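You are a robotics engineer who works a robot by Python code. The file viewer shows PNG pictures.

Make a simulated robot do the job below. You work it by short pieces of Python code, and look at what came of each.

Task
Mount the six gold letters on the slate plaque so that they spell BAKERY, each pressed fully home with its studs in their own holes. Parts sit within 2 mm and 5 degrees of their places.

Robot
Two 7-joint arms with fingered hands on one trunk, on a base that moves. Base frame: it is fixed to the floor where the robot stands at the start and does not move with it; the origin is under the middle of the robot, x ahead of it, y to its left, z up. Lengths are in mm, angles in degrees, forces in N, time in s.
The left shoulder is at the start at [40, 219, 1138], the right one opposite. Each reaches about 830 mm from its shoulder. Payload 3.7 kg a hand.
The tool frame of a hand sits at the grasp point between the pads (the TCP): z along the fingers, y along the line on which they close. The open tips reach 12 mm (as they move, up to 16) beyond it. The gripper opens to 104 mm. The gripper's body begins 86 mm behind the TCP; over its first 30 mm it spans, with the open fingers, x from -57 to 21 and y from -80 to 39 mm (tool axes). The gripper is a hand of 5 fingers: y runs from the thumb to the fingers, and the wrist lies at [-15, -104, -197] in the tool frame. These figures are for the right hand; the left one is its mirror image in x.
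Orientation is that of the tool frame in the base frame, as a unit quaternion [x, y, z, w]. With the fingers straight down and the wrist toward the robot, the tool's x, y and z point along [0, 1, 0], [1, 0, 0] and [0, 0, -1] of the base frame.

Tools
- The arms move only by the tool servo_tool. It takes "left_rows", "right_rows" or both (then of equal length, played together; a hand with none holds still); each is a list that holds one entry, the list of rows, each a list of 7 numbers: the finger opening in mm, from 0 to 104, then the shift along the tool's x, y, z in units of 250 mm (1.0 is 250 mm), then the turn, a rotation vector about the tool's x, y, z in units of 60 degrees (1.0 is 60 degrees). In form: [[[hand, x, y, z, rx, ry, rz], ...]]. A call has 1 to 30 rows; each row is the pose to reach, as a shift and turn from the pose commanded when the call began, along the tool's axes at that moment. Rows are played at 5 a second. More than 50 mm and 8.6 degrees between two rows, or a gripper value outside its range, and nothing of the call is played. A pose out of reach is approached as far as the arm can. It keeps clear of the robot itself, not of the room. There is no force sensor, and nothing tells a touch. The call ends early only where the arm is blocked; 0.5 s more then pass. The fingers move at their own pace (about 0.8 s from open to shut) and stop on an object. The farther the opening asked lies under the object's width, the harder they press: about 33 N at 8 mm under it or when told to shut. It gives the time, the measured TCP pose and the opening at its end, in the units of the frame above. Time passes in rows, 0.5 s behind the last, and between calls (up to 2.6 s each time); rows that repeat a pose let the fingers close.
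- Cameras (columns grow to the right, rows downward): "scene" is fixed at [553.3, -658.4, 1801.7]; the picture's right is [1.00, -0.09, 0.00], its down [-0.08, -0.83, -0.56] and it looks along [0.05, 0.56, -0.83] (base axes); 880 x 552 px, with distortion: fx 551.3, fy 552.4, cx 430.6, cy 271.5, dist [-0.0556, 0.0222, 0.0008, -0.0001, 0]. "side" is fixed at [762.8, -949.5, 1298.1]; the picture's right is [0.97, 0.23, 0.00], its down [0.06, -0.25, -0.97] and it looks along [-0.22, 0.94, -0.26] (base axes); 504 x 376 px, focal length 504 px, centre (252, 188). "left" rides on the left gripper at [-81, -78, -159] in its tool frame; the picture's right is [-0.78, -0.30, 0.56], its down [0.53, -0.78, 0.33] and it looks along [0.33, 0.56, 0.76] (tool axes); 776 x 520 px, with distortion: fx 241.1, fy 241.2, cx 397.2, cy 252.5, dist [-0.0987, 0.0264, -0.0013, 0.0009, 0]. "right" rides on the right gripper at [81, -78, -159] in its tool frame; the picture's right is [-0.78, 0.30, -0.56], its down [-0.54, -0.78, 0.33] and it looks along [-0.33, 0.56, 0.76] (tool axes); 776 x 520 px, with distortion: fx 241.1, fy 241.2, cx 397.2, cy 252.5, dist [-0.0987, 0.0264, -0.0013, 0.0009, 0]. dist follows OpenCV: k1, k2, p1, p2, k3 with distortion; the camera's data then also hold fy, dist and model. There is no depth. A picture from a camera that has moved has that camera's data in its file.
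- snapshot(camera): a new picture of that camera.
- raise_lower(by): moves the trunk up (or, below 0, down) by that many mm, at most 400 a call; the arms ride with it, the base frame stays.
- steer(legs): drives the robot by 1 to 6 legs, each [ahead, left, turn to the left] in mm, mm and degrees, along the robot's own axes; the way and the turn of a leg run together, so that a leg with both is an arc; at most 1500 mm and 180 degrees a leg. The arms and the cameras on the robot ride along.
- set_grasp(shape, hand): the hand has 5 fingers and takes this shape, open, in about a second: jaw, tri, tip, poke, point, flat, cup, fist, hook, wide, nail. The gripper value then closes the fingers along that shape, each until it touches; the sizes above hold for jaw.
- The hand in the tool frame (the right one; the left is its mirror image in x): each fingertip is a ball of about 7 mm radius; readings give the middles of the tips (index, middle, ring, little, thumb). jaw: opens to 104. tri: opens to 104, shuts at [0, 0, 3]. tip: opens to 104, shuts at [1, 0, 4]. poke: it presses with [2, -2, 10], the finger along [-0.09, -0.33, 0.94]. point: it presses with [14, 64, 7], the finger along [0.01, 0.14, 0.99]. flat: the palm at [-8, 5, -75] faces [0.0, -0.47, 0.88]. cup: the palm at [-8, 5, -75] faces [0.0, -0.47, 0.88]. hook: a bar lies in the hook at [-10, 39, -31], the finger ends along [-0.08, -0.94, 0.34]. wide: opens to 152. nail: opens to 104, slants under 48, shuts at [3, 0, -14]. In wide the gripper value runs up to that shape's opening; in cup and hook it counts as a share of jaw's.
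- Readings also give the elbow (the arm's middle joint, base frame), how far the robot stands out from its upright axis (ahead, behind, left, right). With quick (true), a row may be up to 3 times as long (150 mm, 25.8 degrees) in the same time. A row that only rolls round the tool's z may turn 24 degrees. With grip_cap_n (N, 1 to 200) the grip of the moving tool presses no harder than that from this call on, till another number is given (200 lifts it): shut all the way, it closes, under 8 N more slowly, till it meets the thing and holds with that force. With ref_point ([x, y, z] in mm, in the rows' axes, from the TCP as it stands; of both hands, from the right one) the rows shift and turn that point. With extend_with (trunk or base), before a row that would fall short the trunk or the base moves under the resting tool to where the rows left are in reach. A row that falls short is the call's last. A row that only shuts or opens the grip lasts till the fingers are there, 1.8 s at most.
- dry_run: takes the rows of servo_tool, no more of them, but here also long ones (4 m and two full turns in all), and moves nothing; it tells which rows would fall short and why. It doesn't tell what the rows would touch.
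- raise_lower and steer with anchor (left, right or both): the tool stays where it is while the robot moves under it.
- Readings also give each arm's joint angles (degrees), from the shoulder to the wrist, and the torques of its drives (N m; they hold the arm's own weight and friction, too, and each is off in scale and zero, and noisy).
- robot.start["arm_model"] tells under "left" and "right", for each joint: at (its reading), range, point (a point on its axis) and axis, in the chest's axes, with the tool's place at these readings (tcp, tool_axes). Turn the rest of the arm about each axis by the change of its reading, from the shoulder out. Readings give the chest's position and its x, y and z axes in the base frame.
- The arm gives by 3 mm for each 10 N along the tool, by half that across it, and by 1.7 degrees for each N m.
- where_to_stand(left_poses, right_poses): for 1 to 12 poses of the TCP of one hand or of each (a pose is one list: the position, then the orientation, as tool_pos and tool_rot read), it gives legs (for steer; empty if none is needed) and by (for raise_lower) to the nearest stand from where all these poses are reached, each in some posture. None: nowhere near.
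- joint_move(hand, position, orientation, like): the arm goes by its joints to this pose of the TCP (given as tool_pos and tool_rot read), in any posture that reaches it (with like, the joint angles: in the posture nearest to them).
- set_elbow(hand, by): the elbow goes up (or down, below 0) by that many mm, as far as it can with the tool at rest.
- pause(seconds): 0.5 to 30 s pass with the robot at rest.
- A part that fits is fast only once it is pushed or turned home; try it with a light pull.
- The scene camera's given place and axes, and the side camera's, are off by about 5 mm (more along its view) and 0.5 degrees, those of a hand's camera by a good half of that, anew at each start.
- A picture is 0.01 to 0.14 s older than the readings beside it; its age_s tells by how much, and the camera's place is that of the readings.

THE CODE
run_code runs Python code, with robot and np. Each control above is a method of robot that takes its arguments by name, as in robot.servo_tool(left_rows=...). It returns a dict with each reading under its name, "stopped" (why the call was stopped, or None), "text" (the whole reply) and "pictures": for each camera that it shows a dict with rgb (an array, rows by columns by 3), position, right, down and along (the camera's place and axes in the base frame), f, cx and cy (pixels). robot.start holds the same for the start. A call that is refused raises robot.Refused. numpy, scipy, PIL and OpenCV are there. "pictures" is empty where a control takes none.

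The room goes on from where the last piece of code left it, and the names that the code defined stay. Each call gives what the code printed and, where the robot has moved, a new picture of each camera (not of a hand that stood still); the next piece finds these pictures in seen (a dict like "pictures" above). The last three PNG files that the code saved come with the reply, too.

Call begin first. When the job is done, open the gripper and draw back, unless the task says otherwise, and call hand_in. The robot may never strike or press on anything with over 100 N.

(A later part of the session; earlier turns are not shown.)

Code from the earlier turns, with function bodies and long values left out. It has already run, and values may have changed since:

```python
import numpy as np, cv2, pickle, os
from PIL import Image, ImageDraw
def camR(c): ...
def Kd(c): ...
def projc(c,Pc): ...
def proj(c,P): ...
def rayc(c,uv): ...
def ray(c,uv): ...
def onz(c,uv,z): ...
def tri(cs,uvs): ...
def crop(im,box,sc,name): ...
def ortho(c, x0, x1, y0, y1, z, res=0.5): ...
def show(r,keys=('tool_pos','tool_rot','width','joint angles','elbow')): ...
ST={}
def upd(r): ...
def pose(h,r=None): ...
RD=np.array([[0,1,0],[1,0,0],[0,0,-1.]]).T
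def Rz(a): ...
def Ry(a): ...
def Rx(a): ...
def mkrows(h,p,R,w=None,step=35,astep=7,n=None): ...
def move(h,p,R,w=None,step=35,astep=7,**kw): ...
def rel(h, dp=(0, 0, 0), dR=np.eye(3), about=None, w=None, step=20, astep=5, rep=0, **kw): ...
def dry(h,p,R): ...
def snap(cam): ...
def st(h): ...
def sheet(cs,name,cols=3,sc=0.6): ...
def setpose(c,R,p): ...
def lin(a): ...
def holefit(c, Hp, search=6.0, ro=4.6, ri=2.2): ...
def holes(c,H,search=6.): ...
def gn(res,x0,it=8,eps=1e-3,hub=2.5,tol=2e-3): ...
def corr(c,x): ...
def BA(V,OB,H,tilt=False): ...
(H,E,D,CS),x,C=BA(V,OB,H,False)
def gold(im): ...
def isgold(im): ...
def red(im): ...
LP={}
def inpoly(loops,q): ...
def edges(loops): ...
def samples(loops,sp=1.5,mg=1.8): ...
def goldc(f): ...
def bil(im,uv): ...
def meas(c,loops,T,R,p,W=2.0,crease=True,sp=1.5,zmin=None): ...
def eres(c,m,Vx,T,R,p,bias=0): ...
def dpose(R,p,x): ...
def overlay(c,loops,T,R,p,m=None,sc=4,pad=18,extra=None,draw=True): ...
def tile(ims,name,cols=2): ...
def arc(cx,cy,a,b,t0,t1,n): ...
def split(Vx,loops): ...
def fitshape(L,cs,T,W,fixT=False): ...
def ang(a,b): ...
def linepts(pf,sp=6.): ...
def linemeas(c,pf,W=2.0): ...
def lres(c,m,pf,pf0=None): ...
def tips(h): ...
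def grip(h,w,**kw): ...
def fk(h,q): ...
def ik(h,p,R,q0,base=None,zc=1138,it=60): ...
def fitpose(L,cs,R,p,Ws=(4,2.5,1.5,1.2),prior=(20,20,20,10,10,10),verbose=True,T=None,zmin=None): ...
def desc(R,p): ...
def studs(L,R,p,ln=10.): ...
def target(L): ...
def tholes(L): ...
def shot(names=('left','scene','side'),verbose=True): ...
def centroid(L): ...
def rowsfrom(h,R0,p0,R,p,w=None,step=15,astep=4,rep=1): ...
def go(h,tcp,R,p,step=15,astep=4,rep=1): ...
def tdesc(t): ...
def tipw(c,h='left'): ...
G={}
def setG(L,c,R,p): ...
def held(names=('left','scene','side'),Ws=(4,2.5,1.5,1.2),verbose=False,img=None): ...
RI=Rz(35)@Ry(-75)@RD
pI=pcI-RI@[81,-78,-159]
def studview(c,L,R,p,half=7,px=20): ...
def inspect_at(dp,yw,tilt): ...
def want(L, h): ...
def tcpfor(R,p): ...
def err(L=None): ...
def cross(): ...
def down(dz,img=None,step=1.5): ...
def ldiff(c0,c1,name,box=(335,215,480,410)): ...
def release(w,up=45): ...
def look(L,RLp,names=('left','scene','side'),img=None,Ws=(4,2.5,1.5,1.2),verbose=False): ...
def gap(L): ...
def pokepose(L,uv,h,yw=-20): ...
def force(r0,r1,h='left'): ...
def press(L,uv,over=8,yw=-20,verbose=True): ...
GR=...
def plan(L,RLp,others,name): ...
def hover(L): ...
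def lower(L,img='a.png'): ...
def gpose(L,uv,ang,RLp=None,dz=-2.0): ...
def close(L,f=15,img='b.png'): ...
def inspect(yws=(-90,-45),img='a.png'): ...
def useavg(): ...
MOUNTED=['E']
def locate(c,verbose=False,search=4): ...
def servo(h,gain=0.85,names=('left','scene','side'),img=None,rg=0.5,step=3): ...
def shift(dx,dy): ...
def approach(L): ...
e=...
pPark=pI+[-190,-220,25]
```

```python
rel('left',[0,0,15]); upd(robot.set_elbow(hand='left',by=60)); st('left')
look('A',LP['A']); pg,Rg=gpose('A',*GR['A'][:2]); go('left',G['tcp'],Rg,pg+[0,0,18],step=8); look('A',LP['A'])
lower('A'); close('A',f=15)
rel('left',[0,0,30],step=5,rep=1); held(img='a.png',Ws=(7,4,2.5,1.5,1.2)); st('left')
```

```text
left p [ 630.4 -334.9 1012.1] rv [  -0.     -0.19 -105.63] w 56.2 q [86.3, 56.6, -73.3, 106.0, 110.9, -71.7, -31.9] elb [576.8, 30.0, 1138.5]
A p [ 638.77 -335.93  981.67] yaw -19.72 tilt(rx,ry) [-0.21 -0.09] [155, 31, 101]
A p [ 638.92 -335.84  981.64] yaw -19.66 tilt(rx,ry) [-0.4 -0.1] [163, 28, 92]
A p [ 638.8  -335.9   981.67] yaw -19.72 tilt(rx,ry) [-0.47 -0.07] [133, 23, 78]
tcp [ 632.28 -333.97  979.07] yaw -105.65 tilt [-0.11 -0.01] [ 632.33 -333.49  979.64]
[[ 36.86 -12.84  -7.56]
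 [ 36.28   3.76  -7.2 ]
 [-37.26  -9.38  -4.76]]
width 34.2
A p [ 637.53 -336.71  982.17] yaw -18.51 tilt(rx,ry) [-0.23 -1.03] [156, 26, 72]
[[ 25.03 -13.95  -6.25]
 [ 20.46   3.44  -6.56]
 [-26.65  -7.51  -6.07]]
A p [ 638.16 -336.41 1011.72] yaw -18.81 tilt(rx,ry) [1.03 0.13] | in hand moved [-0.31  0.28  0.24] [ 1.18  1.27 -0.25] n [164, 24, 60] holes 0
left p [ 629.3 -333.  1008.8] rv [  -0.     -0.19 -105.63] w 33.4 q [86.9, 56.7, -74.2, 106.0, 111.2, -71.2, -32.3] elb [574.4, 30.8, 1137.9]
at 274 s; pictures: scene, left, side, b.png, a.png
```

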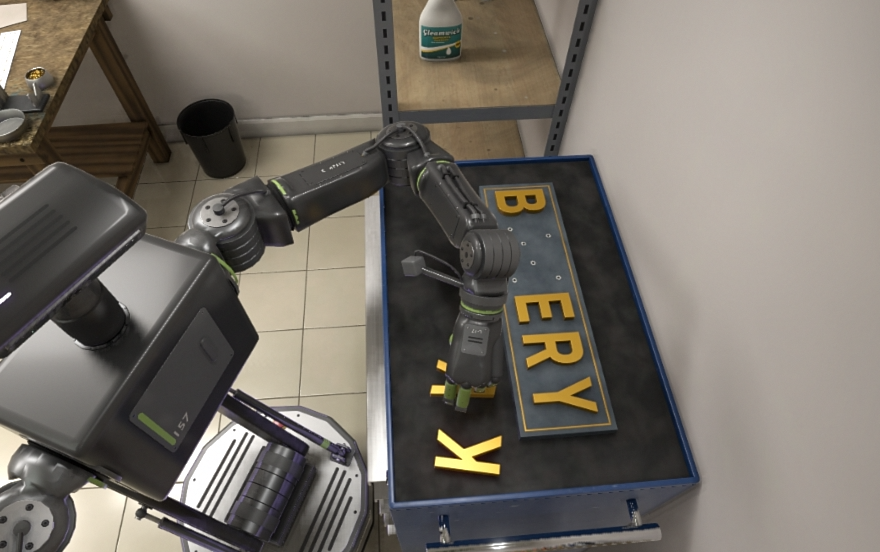

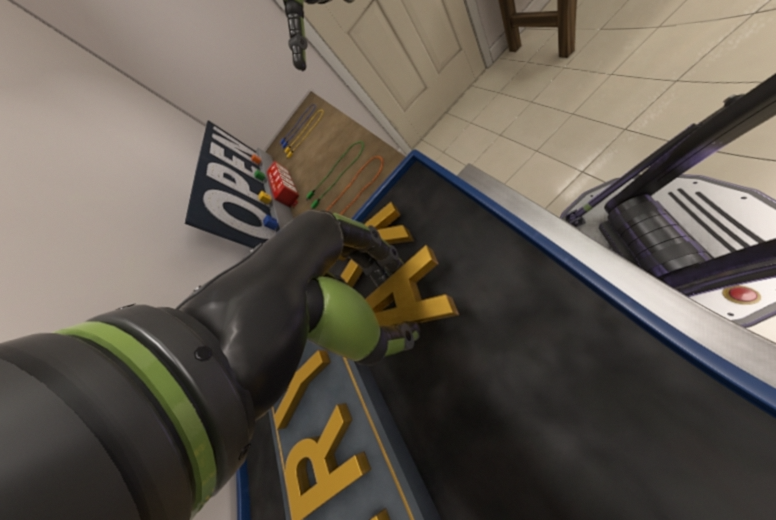

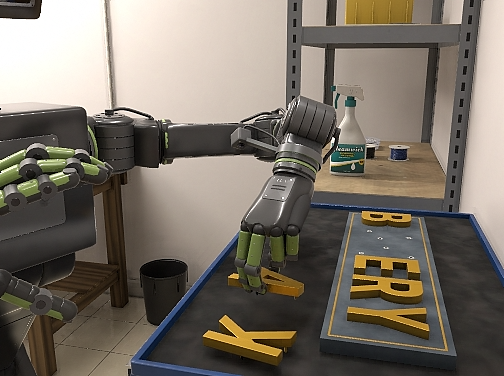

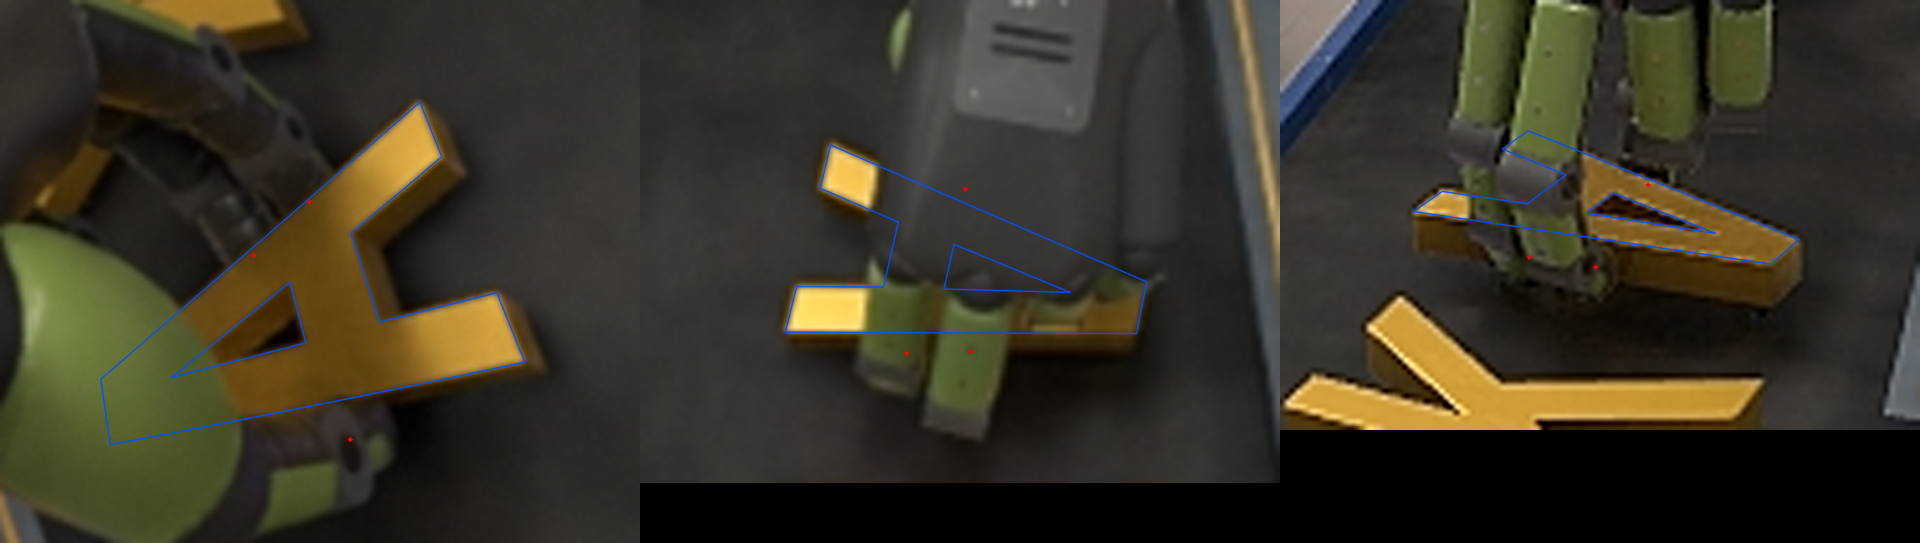

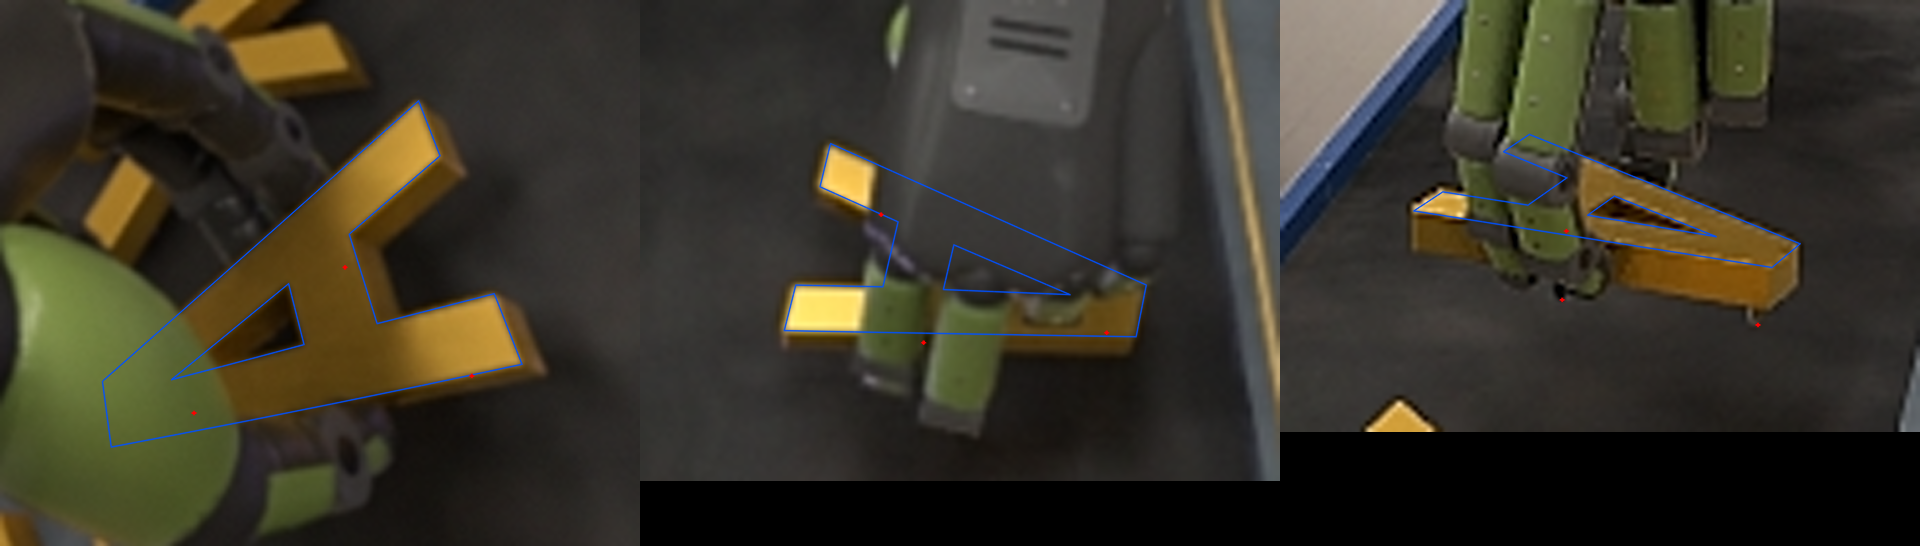

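```python
inspect(); Rt,pt=tcpfor(*want('A',50)); print(dry('left',pt,Rt)[:100]); print(ik('left',pt,Rt,ST['r']['left_joint angles']))
```

```text
A p [ 638.98 -298.37 1165.62] yaw -5.12 tilt(rx,ry) [-15.17  12.2 ] | in hand moved [ 0.19 -0.14 -0.33] [-0.59 -0.53  0.01] n [122, 114, 77, 25] holes 0
A p [ 638.96 -299.98 1168.23] yaw 41.49 tilt(rx,ry) [-15.18  12.07] | in hand moved [-0.27  0.12  0.1 ] [-0.08 -0.11  0.54] n [139, 81, 73, 31] holes 4
OFF right 5.996433497061509 0.1792354651801992 rn about the tool's z of: [20.0, -80.0]
trunk travel left (down, up): [-381.0, 91.0]
robot x, y, heading: [165.5, -297.6, -25.1]
stands out: [514.0, 358.0, 569.0, 586.0]
chest position: [166.4, -299.3, 1141.3]
chest axes: [[0.9048, -0.4257, -0.0009], [0.4257, 0.9048, 0.0004], [0.0006, -0.0007, 1.0]]
every row is in reach
left fingertips at the last pose, as now bent (base frame): [[782.0, -68.0, 10
(array([ 96.61,  71.29, -77.14,  59.55, 117.88, -95.87, -68.38]), np.float64(1.2789769243681803e-13), np.float64(2.3690552214219826e-14), array([ 525.41,  101.67, 1160.08]))
at 285 s; pictures: scene, right, left, side, a.png
```

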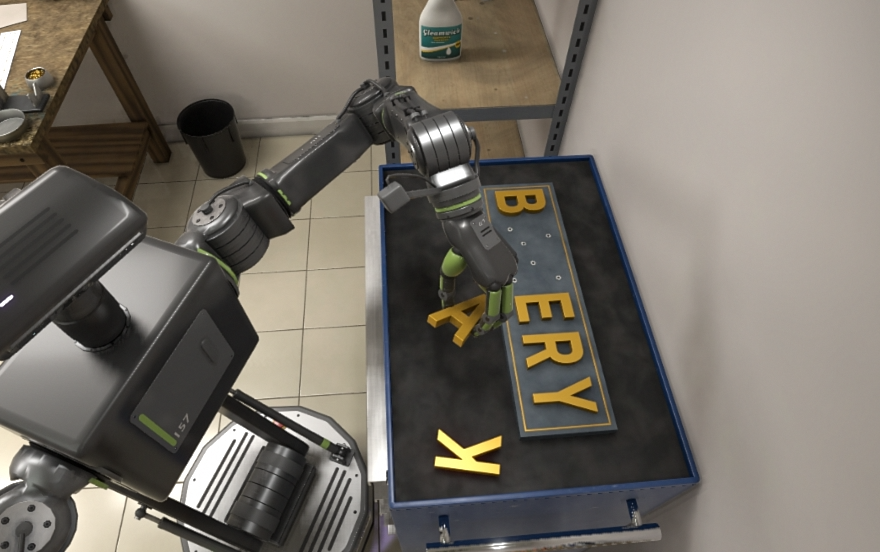

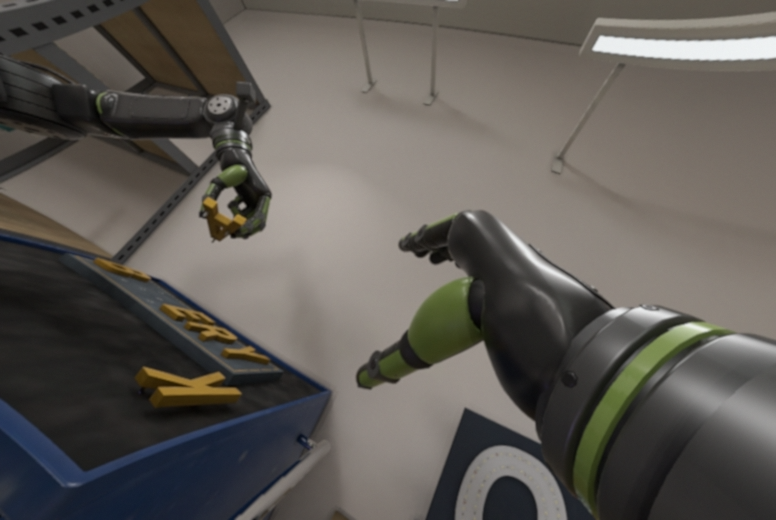

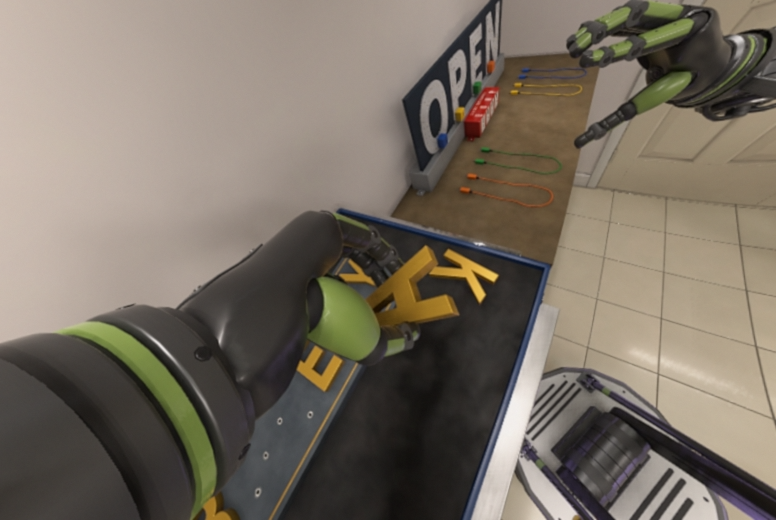

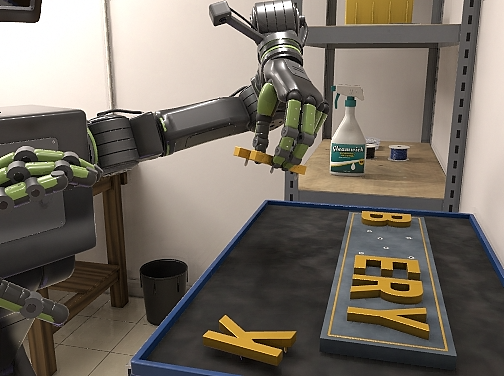

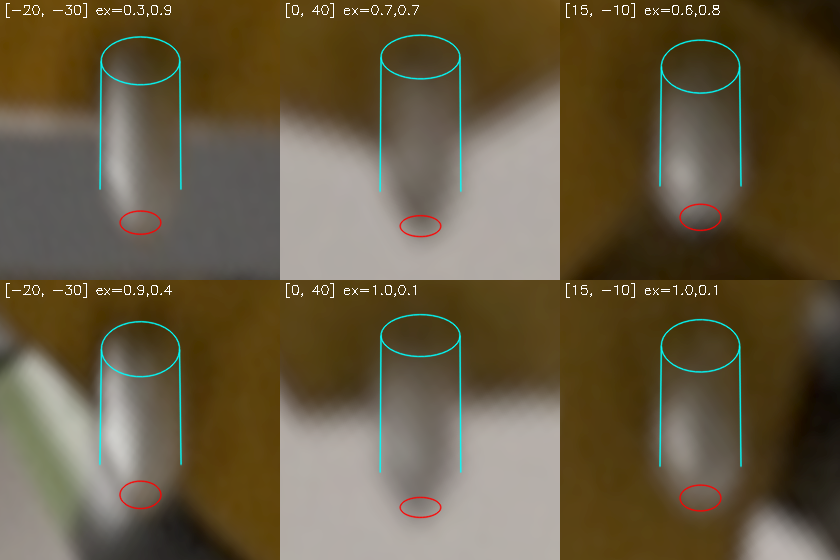

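```python
approach('A')
```

```text
loc left holes 2 lines 58 letters [('E', 85), ('R', 107), ('B', 66), ('Y', 80)] dx [ 1.8  -1.36 -0.38  0.03 -0.16 -0.08  0.16] sd [0.09 0.05 0.08]
 fit A [('left', 173, 0.17, [-0.01, 0.01, 0.09]), ('scene', 72, 0.25, [-0.02, -0.02, 0.17]), ('side', 45, 0.3, [-0.02, -0.01, 0.14])] sd [0.05 0.05 0.08 0.15 0.1  0.06]
A p [ 799.68  -43.63 1050.66] yaw 0.62 tilt(rx,ry) [-0.01  0.21] | in hand moved [-0.26  0.18 -0.1 ] [ 0.06 -0.11  1.66] n [173, 72, 45] holes 2
left p [ 791.9  -43.9 1048.5] rv [ -0.54   0.18 -87.94] w 33.2 q [90.5, 71.8, -69.3, 60.6, 115.5, -96.6, -67.6] elb [525.3, 99.1, 1157.5]
A p [ 796.17  -43.34 1026.77] yaw -1.48 tilt(rx,ry) [-0.06  0.56] | in hand moved [ 0.28 -0.26 -0.39] [-0.02  0.6  -0.55] n [149, 74, 47] holes 1
   stud tips - holes [[-1.45, 0.97, 25.42], [-1.84, 0.57, 24.76], [-1.64, 0.89, 25.27]]
A p [ 797.93  -44.25 1015.69] yaw -3.17 tilt(rx,ry) [0.4  0.12] | in hand moved [ 0.6  -0.05  0.32] [ 0.52 -0.03 -1.7 ] n [140, 63, 49] holes 1
   stud tips - holes [[1.11, 1.1, 14.29], [0.04, -1.34, 13.97], [-0.14, 0.47, 14.0]]
A p [ 796.69  -43.72 1009.47] yaw -2.51 tilt(rx,ry) [0.45 0.61] | in hand moved [-0.64  0.06  0.09] [ 0.06  0.35 -0.33] n [139, 73, 41] holes 1
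   stud tips - holes [[-0.56, 1.32, 8.34], [-1.36, -0.32, 7.42], [-1.4, 0.9, 7.86]]
A p [ 797.76  -43.83 1005.8 ] yaw -1.02 tilt(rx,ry) [0.02 0.18] | in hand moved [-0.    0.11 -0.36] [-0.38 -0.06  0.97] n [145, 72, 49] holes 1
   stud tips - holes [[0.12, 0.28, 4.29], [-0.1, 0.44, 4.06], [0.21, 0.35, 4.21]]
A p [ 796.98  -43.8  1003.44] yaw -0.54 tilt(rx,ry) [-0.33  0.04] | in hand moved [-0.19  0.21  0.13] [-0.33 -0.13  0.49] n [148, 68, 46] holes 1
   stud tips - holes [[-0.78, -0.08, 1.73], [-0.82, 0.67, 1.8], [-0.39, 0.16, 1.92]]
A p [ 797.38  -43.43 1004.97] yaw -0.52 tilt(rx,ry) [-0.33 -0.08] | in hand moved [ 0.18 -0.16 -0.32] [-0.05 -0.13  0.02] n [145, 72, 48] holes 1
   stud tips - holes [[-0.34, 0.29, 3.2], [-0.37, 1.06, 3.41], [0.06, 0.53, 3.42]]
A p [ 796.7   -44.69 1003.83] yaw -0.95 tilt(rx,ry) [-0.47 -0.04] | in hand moved [-0.09  0.1   0.16] [-0.07  0.16 -0.08] n [143, 79, 53] holes 1
   stud tips - holes [[-0.88, -0.81, 2.03], [-1.07, -0.55, 2.26], [-0.75, -0.71, 2.34]]
A p [ 798.23  -43.87 1003.87] yaw -0.91 tilt(rx,ry) [-0.5  -0.04] | in hand moved [ 0.08 -0.05 -0.12] [-0.05 -0.02  0.02] n [133, 80, 50] holes 1
   stud tips - holes [[0.64, -0.02, 2.06], [0.46, 0.27, 2.29], [0.8, 0.09, 2.38]]
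A p [ 796.8   -44.17 1004.14] yaw -1.22 tilt(rx,ry) [-0.05 -0.06] | in hand moved [-0.13  0.11  0.24] [0.2  0.03 0.01] n [144, 78, 43] holes 1
   stud tips - holes [[-0.68, 0.01, 2.48], [-0.97, -0.07, 2.57], [-0.71, 0.02, 2.53]]
   x ['left'] p [ 797.09  -44.46 1003.59] yaw -1.10 tilt(rx,ry) [-0.34 -0.44] [[-0.28, -0.45, 1.63], [-0.53, -0.39, 2.3], [-0.24, -0.41, 1.99]]
   x ['scene', 'side'] p [ 796.76  -43.81 1003.86] yaw -1.05 tilt(rx,ry) [-0.38  0.07] [[-0.82, 0.16, 2.15], [-1.05, 0.28, 2.21], [-0.75, 0.22, 2.36]]
at 299 s; pictures: scene, left, side, a.png
```

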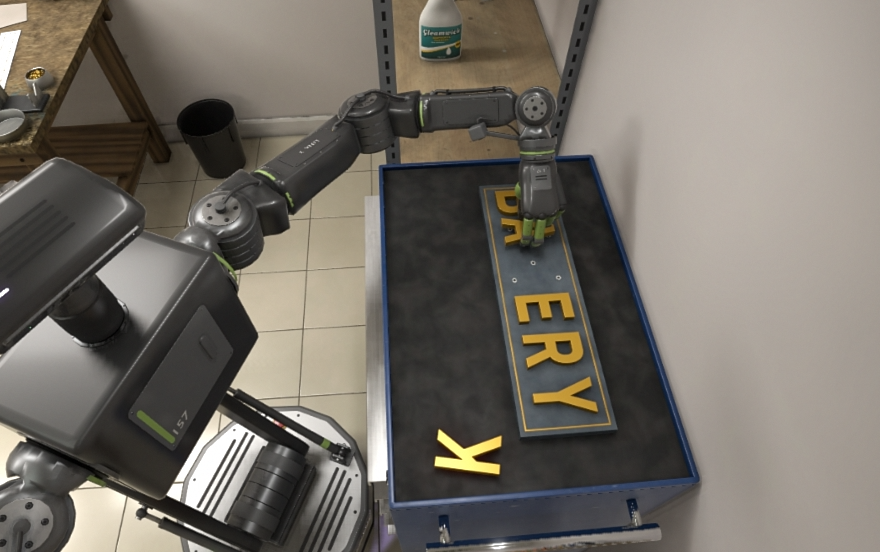

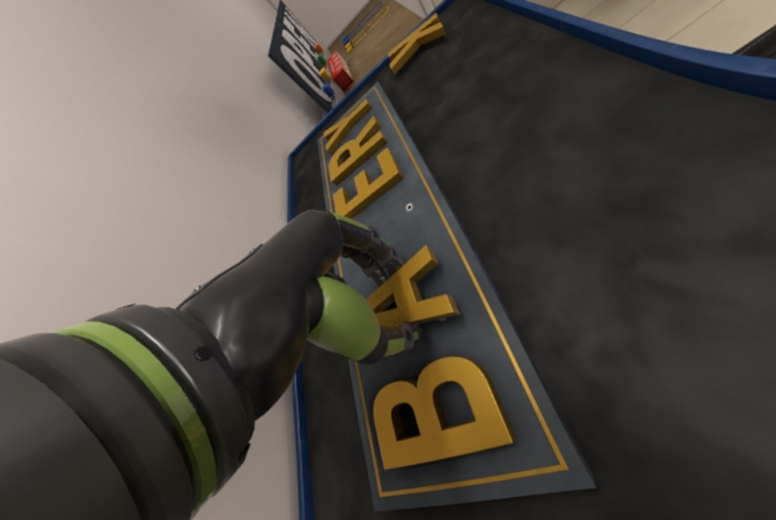

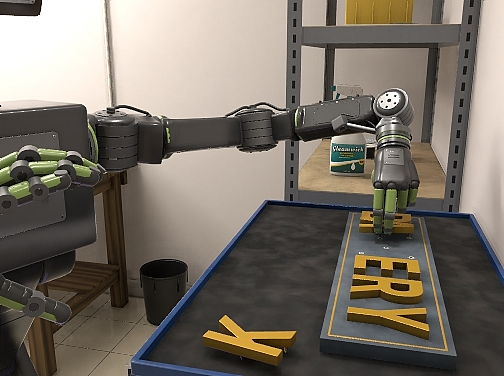

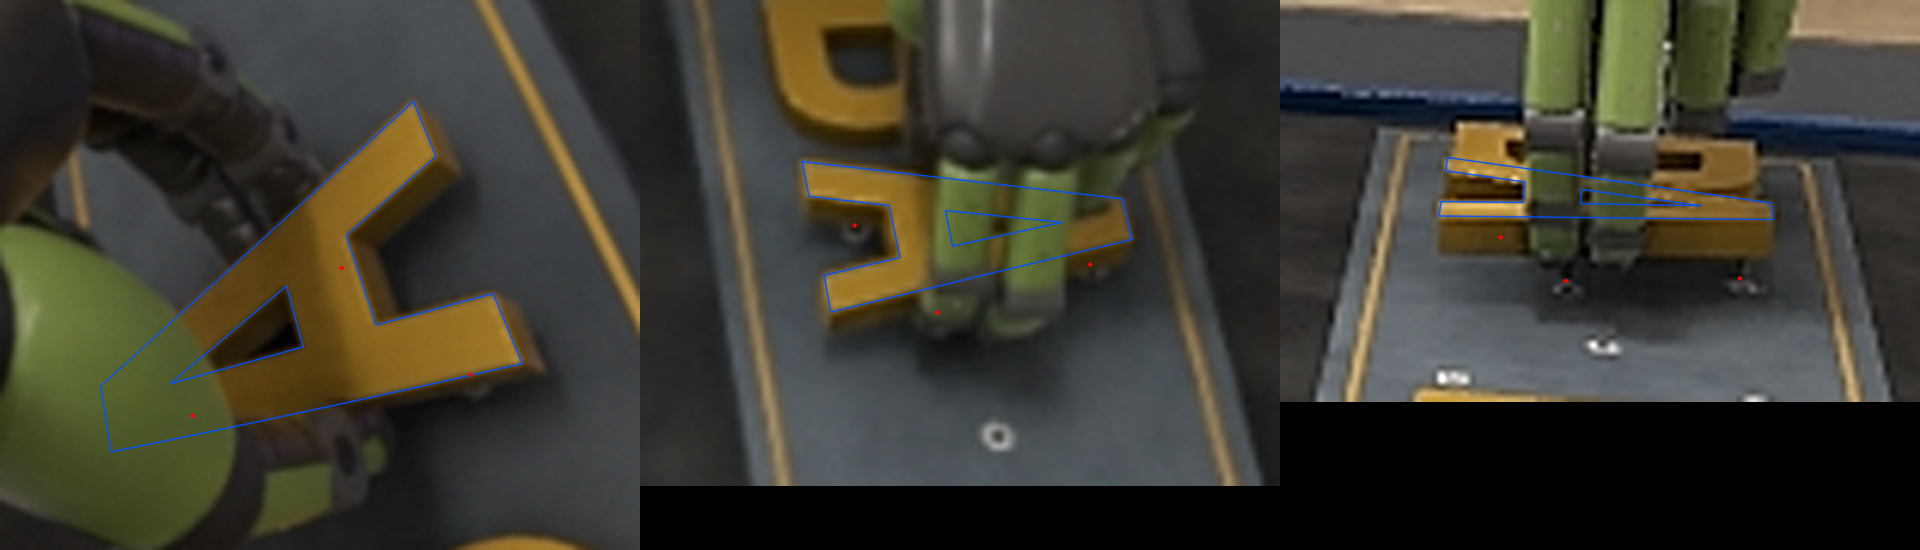

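```python
def insert():
    e=servo(0.7,gain=0.45,rg=0.3,step=1.5)
    for k in range(4):
        if np.abs(e[:,:2]).max()<0.9: break
        e=servo(1.0,gain=0.45,rg=0.3,step=1.5)
    else: return
    e=down(2.5)
    if np.abs(e[:,:2]).max()<1.4 and np.ptp(e[:,2])<1.6: e=down(2.5,img='a.png')
insert()
```

```text
A p [ 798.49  -43.54 1003.04] yaw -1.18 tilt(rx,ry) [-0.23 -0.06] | in hand moved [ 0.01 -0.05 -0.1 ] [-0.2  -0.08  0.02] n [139, 70, 45] holes 1
   stud tips - holes [[1.0, 0.56, 1.31], [0.72, 0.52, 1.47], [0.99, 0.57, 1.47]]
A p [ 797.87  -44.08 1002.24] yaw -1.17 tilt(rx,ry) [-0.42 -0.11] | in hand moved [ 0.18 -0.19 -0.38] [-0.21 -0.13  0.01] n [144, 73, 49] holes 1
   stud tips - holes [[0.39, -0.06, 0.41], [0.12, -0.09, 0.7], [0.39, -0.04, 0.71]]
A p [ 798.32  -44.54 1000.03] yaw -1.14 tilt(rx,ry) [-0.12 -0.33] | in hand moved [-0.21  0.23  0.51] [ 0.32 -0.06  0.05] n [144, 57, 45] holes 1
   asked -2.5 got [ 0.66 -0.7  -2.74] [-0.03 -0.17 -0.01] tq [8.51, 0.2, 6.46, 0.07, 0.76, 0.11, -0.02]
   stud tips - holes [[0.92, -0.43, -1.8], [0.65, -0.41, -1.35], [0.93, -0.4, -1.61]]
A p [797.26 -44.64 997.96] yaw -1.12 tilt(rx,ry) [-0.15 -0.16] | in hand moved [ 0.01  0.05 -0.04] [-0.01  0.12  0.04] n [146, 60, 51] holes 1
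   asked -2.5 got [-1.07 -0.14 -2.03] [-0.02  0.05 -0.02] tq [8.28, 1.33, 6.46, 0.52, 0.75, 0.11, 0.0]
   stud tips - holes [[-0.21, -0.54, -3.79], [-0.47, -0.5, -3.54], [-0.18, -0.5, -3.65]]
at 303 s; pictures: scene, left, side, a.png
```

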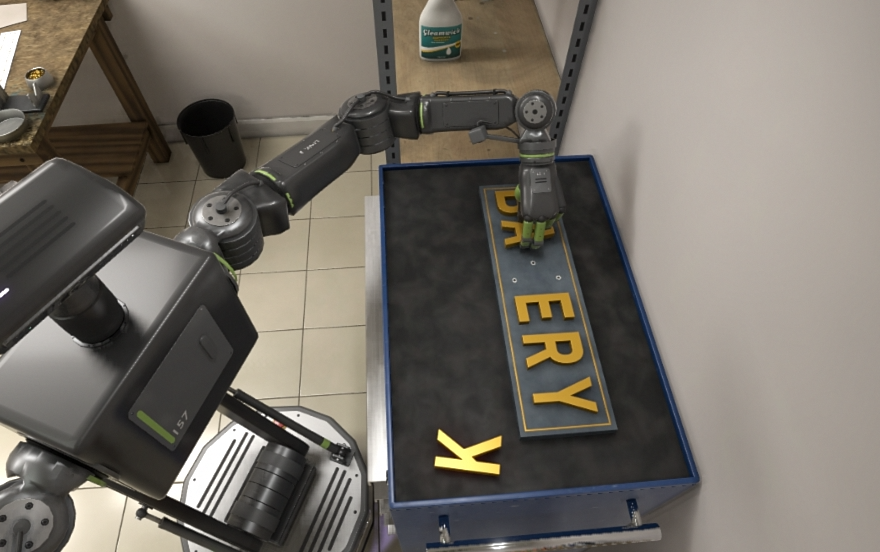

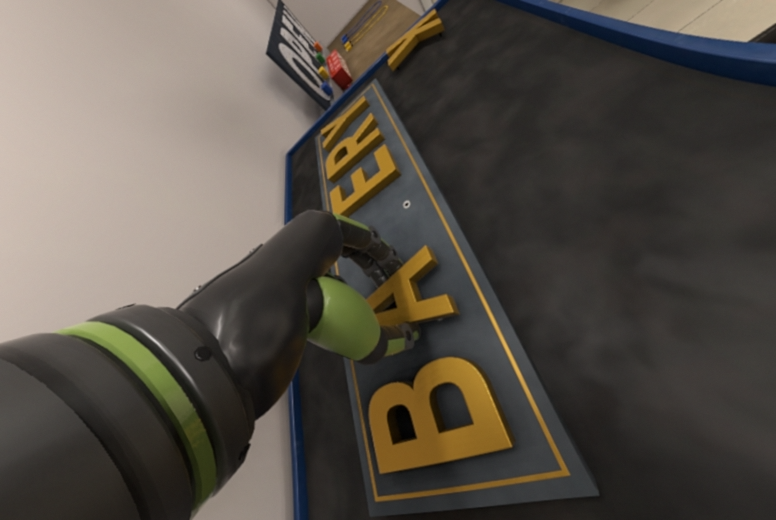

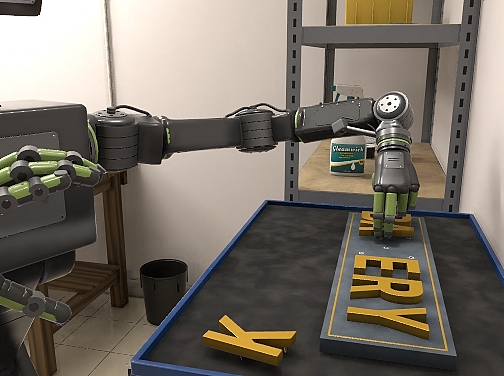

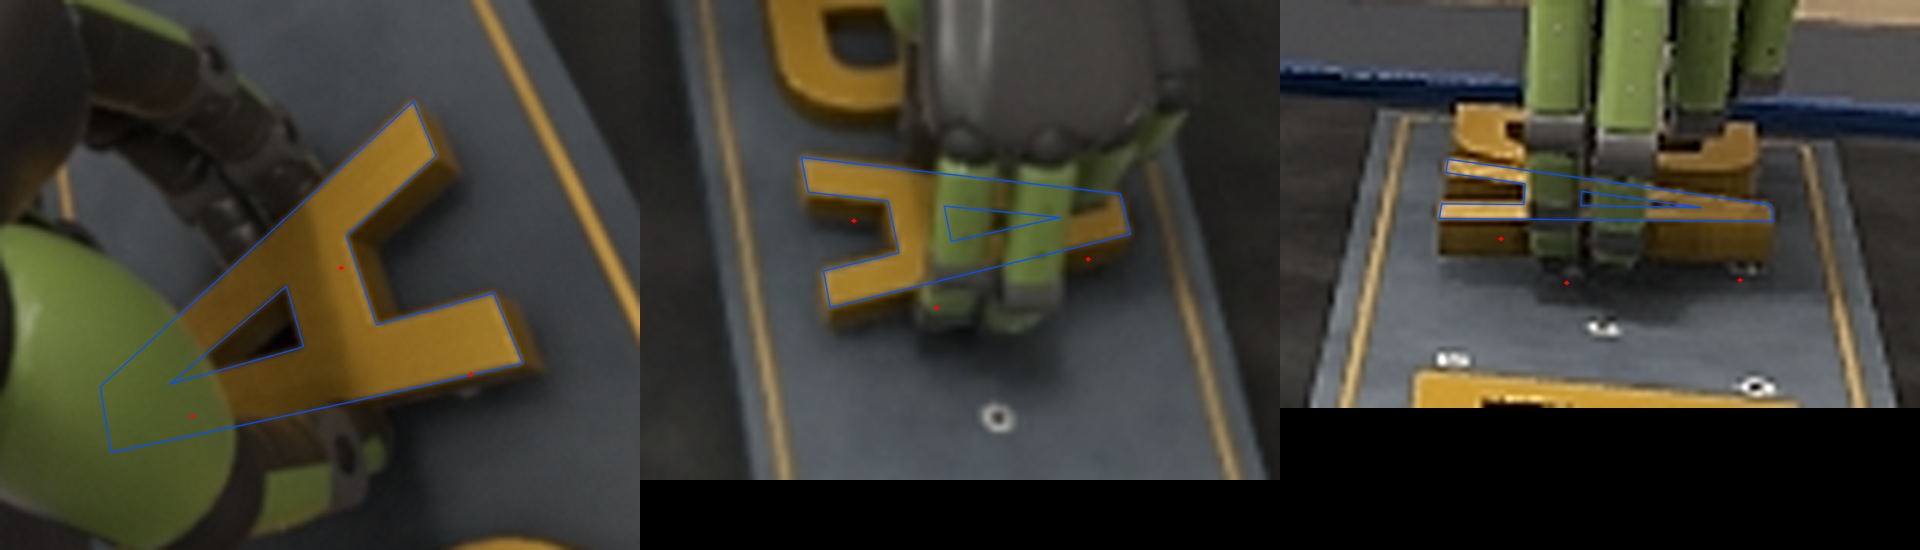

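```python
down(2.5); release(52); look('A',(target('A')[0],target('A')[1]+[0,0,1]),img='a.png'); gap('A')
```

```text
A p [797.84 -44.61 994.44] yaw -1.16 tilt(rx,ry) [-0.17  0.14] | in hand moved [ 0.12 -0.13 -0.29] [-0.05  0.22 -0.05] n [135, 61, 53] holes 1
   asked -2.5 got [ 0.46  0.16 -3.22] [0.03 0.08 0.02] tq [8.47, 0.23, 6.3, 0.66, 0.76, 0.2, 0.03]
   stud tips - holes [[0.27, -0.51, -7.17], [0.01, -0.51, -7.27], [0.28, -0.48, -7.1]]
width 52.4
A p [797.62 -44.95 991.28] yaw -1.63 tilt(rx,ry) [0.44 0.2 ] [132, 52, 76]
   stud roots - holes [[0.23, -0.44, -0.07], [-0.22, -1.02, -0.49], [-0.06, -0.57, -0.41]]
at 307 s; pictures: scene, left, side, a.png
```

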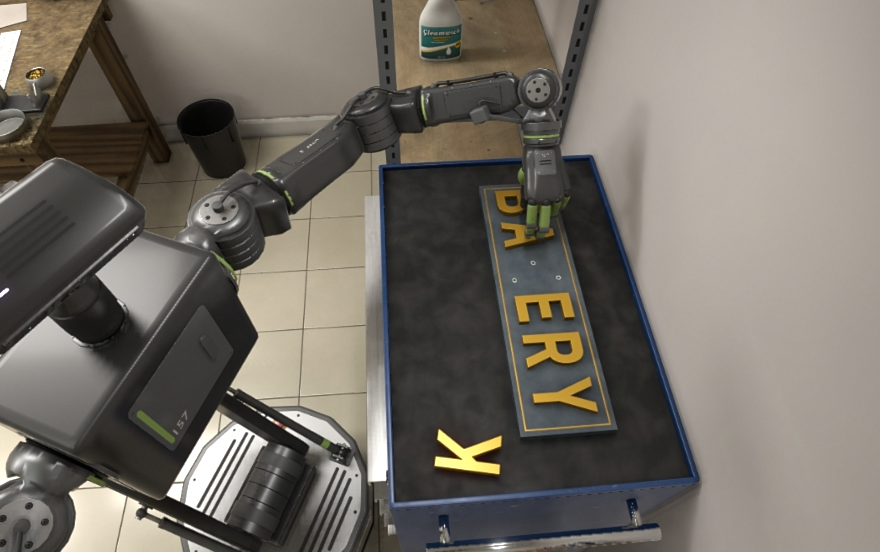

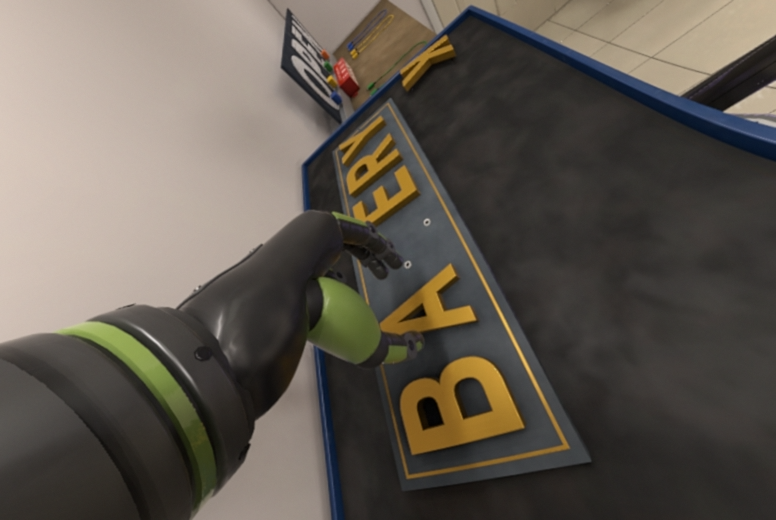

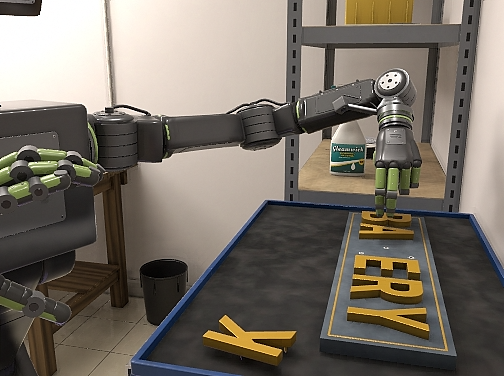

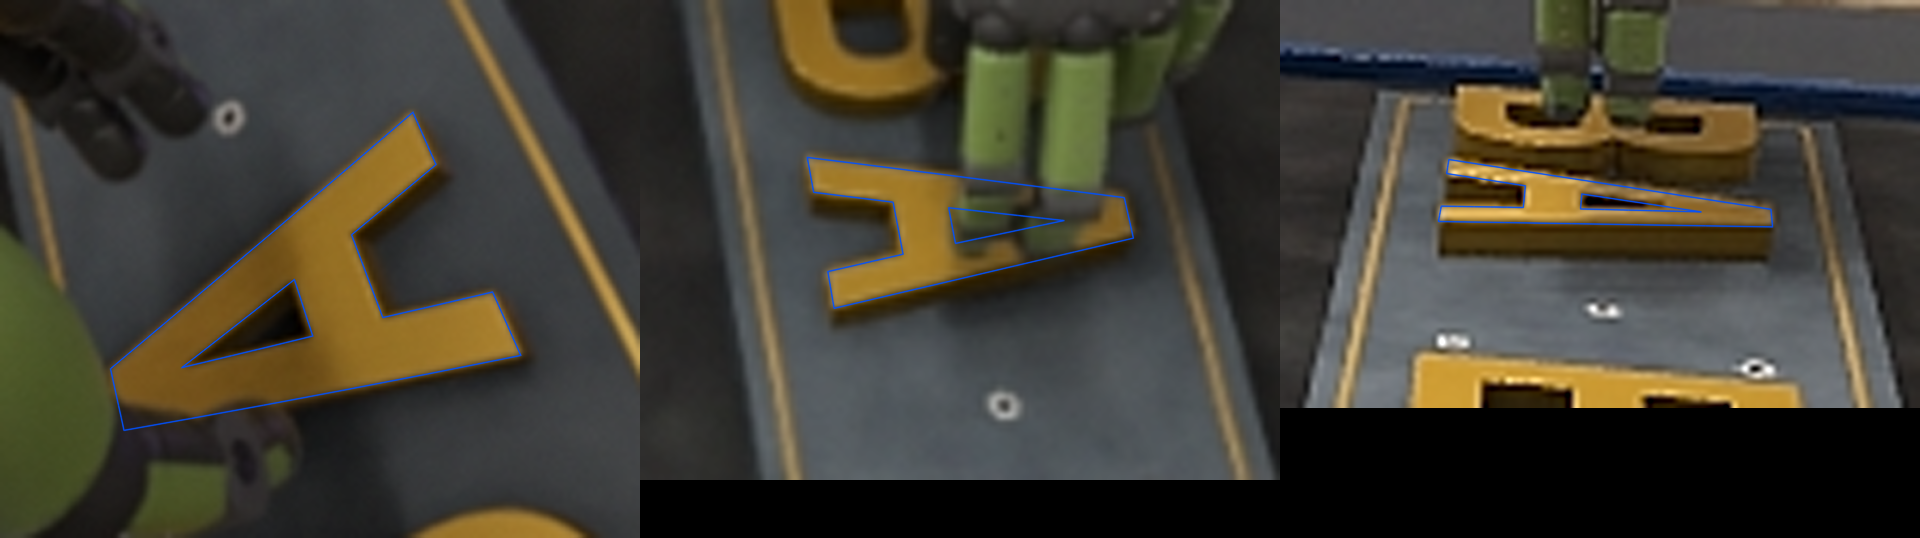

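```python
MOUNTED.append('A')
rel('left',[0,0,25])
q=ST['r']['left_joint angles']
for P_ in ([640,-270,980],[650,-330,980],[650,-220,980]):
    for yw in (-160,-150,10,20,30): 
        a=ik('left',P_,Rz(yw)@RD,[88,55,-72,105,100,-80,0]); print(P_,yw,np.round(a[0]),'%.1f'%a[1],np.round(a[3]))
GR['K']=((-13.5,7),90,32,52)
hover('K')
```

```text
[640, -270, 980] -160 [ 90.  50. -85.  87. 127. -99. -93.] 0.0 [ 589.    0. 1152.]
[640, -270, 980] -150 [ 86.  53. -79.  90. 125. -95. -84.] 0.0 [ 583.   15. 1138.]
[640, -270, 980] 10 [ 109.   52. -105.  131.   65.  -97.  112.] 0.0 [ 576.   15. 1213.]
[640, -270, 980] 20 [ 114.   47. -111.  128.   70.  -98.  124.] 0.0 [ 579.   -7. 1236.]
[640, -270, 980] 30 [ 117.   42. -115.  125.   76.  -99.  133.] 0.0 [ 580.  -29. 1255.]
[650, -330, 980] -160 [ 90.  39. -84.  78. 126. -98. -92.] 0.0 [ 605.  -56. 1151.]
[650, -330, 980] -150 [ 86.  42. -79.  81. 123. -94. -82.] 0.0 [ 602.  -39. 1137.]
[650, -330, 980] 10 [ 110.   39. -107.  121.   67.  -95.  116.] 0.0 [ 593.  -49. 1231.]
[650, -330, 980] 20 [ 113.   35. -112.  118.   73.  -96.  126.] 0.0 [ 591.  -71. 1250.]
[650, -330, 980] 30 [ 116.   31. -115.  114.   79.  -97.  134.] 0.0 [ 588.  -92. 1265.]
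[650, -220, 980] -160 [  92.   56.  -88.   87.  128. -101.  -99.] 0.0 [ 574.   33. 1157.]
[650, -220, 980] -150 [ 87.  59. -81.  90. 126. -98. -90.] 0.0 [ 566.   48. 1144.]
[650, -220, 980] 10 [103.  64. -98. 134.  61. -98. 103.] 0.0 [ 550.   70. 1182.]
[650, -220, 980] 20 [ 110.   59. -107.  132.   65. -100.  115.] 0.0 [ 559.   50. 1206.]
[650, -220, 980] 30 [ 115.   54. -113.  129.   70. -102.  126.] 0.0 [ 565.   29. 1229.]
K p [ 633.03 -430.57  981.66] yaw 167.11 tilt(rx,ry) [-0.05 -0.16] [193, 34, 149]
K p [ 632.98 -430.47  981.65] yaw 167.13 tilt(rx,ry) [-0.03 -0.07] [167, 21, 110]
tcp [ 624.27 -443.41  996.17] yaw -102.99 tilt [-0.15  0.03] [ 623.19 -442.17  979.66]
left p [ 624.2 -443.1  996.5] rv [  -0.19   -0.19 -103.1 ] w 52.4 q [84.7, 39.0, -75.8, 97.9, 100.2, -66.2, -21.1] elb [607.1, -58.1, 1138.6]
[[-47.85  14.96  11.21]
 [-47.69  -2.84  10.29]
 [ 20.53   5.12  11.94]]
at 314 s; pictures: scene, left, side
```

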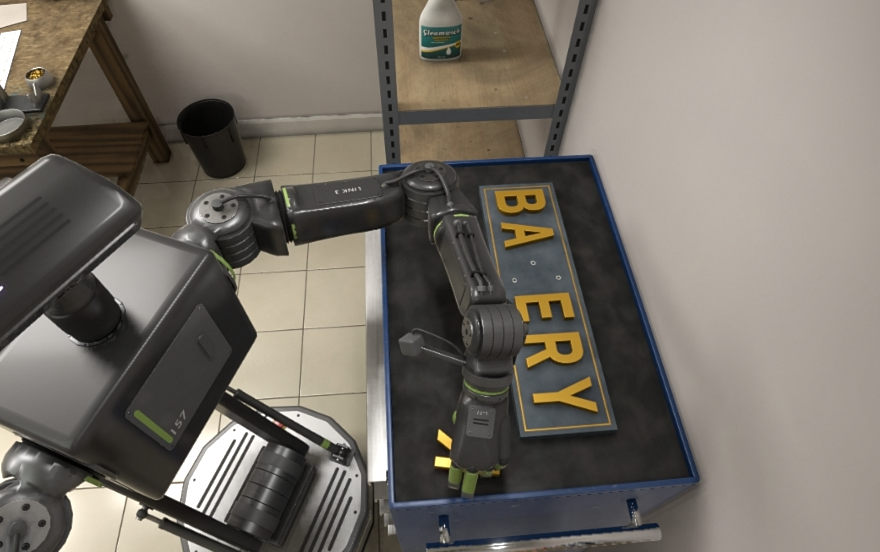

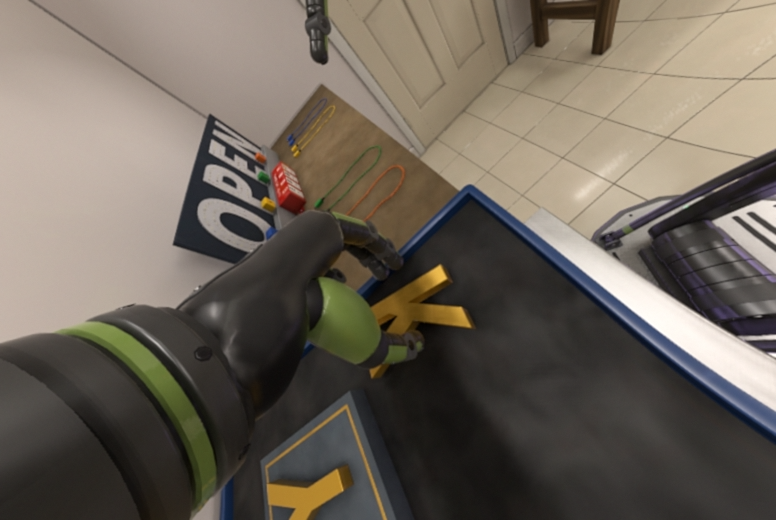

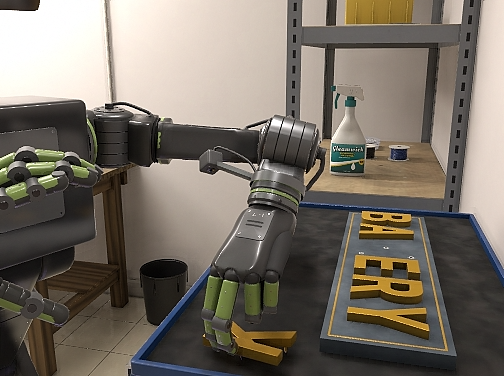

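```python
ims=[]
for z in (968,974,980):
    ims.append(np.vstack([ortho(c,560,700,-530,-410,z,0.4) for c in (CS[27],CS[17],CS[12])]))
im=np.hstack(ims)
for k in range(3):
    for y in (-480,-490,-500): cv2.line(im,(k*300+int((-410-y)/.4),0),(k*300+int((-410-y)/.4),1050),(255,0,0),1)
Image.fromarray(im).save('a.png'); print(tipw(G['cs'][0])[[0,1,4]])
```

```text
[[ 607.72 -473.78  992.86]
 [ 625.11 -477.59  991.96]
 [ 632.54 -409.31  993.58]]
at 314 s; pictures: a.png
```

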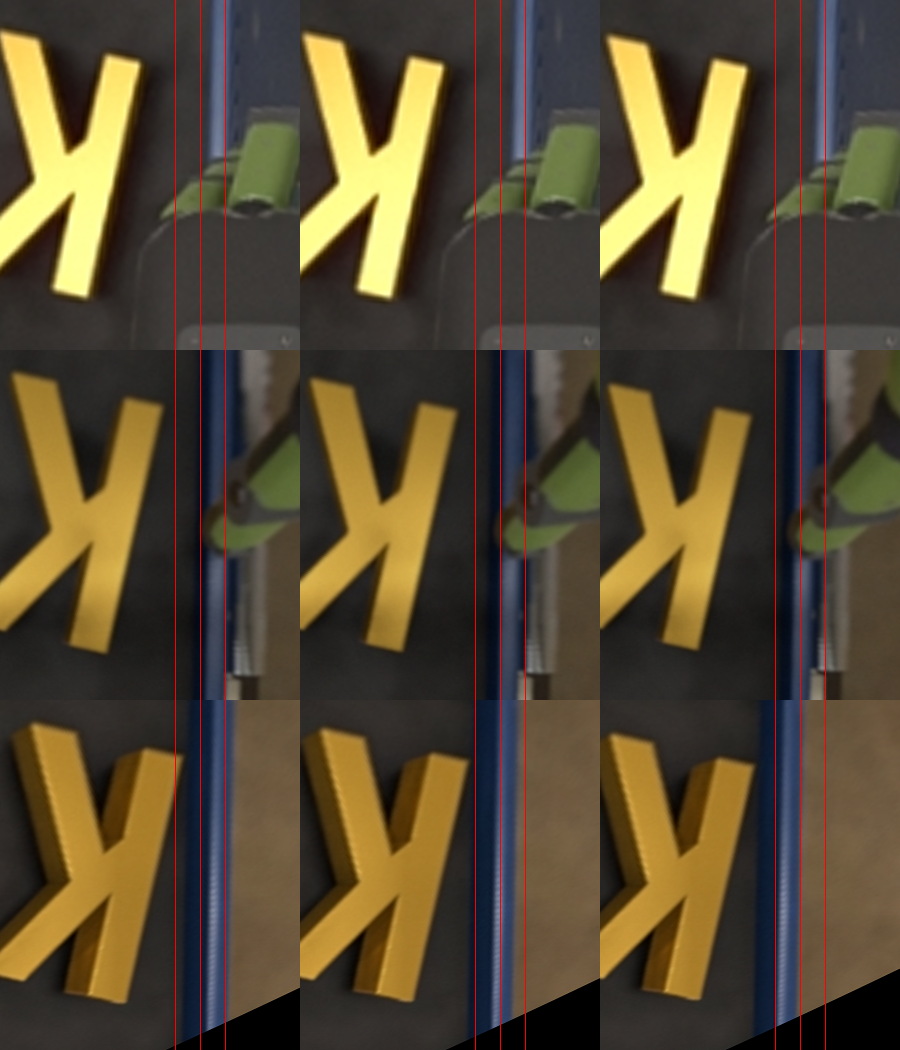

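```python
lower('K'); close('K',f=15)
rel('left',[0,0,35],step=5,rep=1); held(img='a.png',Ws=(7,4,2.5,1.5,1.2)); st('left')
```

```text
K p [ 633.25 -430.59  981.7 ] yaw 167.05 tilt(rx,ry) [-0.23 -0.17] [151, 26, 96]
tcp [ 623.05 -441.06  979.21] yaw -102.52 tilt [ 0.31 -0.11] [ 623.14 -442.07  979.65]
[[-45.82  16.67  -6.17]
 [-45.48  -1.13  -7.13]
 [ 22.64   7.48  -4.69]]
width 23.5
K p [ 632.29 -428.33  982.04] yaw 170.76 tilt(rx,ry) [1.08 0.42] [149, 23, 88]
[[-31.81  17.55  -7.05]
 [-32.86  -1.21  -5.83]
 [  8.76   6.67  -5.44]]
K p [ 631.26 -427.88 1017.19] yaw 171.34 tilt(rx,ry) [0.97 1.37] | in hand moved [ 0.37 -0.33 -0.49] [-0.11  0.88  0.64] n [159, 24, 82] holes 0
left p [ 621.7 -441.1 1013.7] rv [   0.37    0.37 -102.52] w 24.3 q [87.7, 39.3, -76.7, 98.3, 101.7, -67.1, -19.6] elb [606.7, -54.6, 1151.8]
at 320 s; pictures: scene, left, side, b.png, a.png
```

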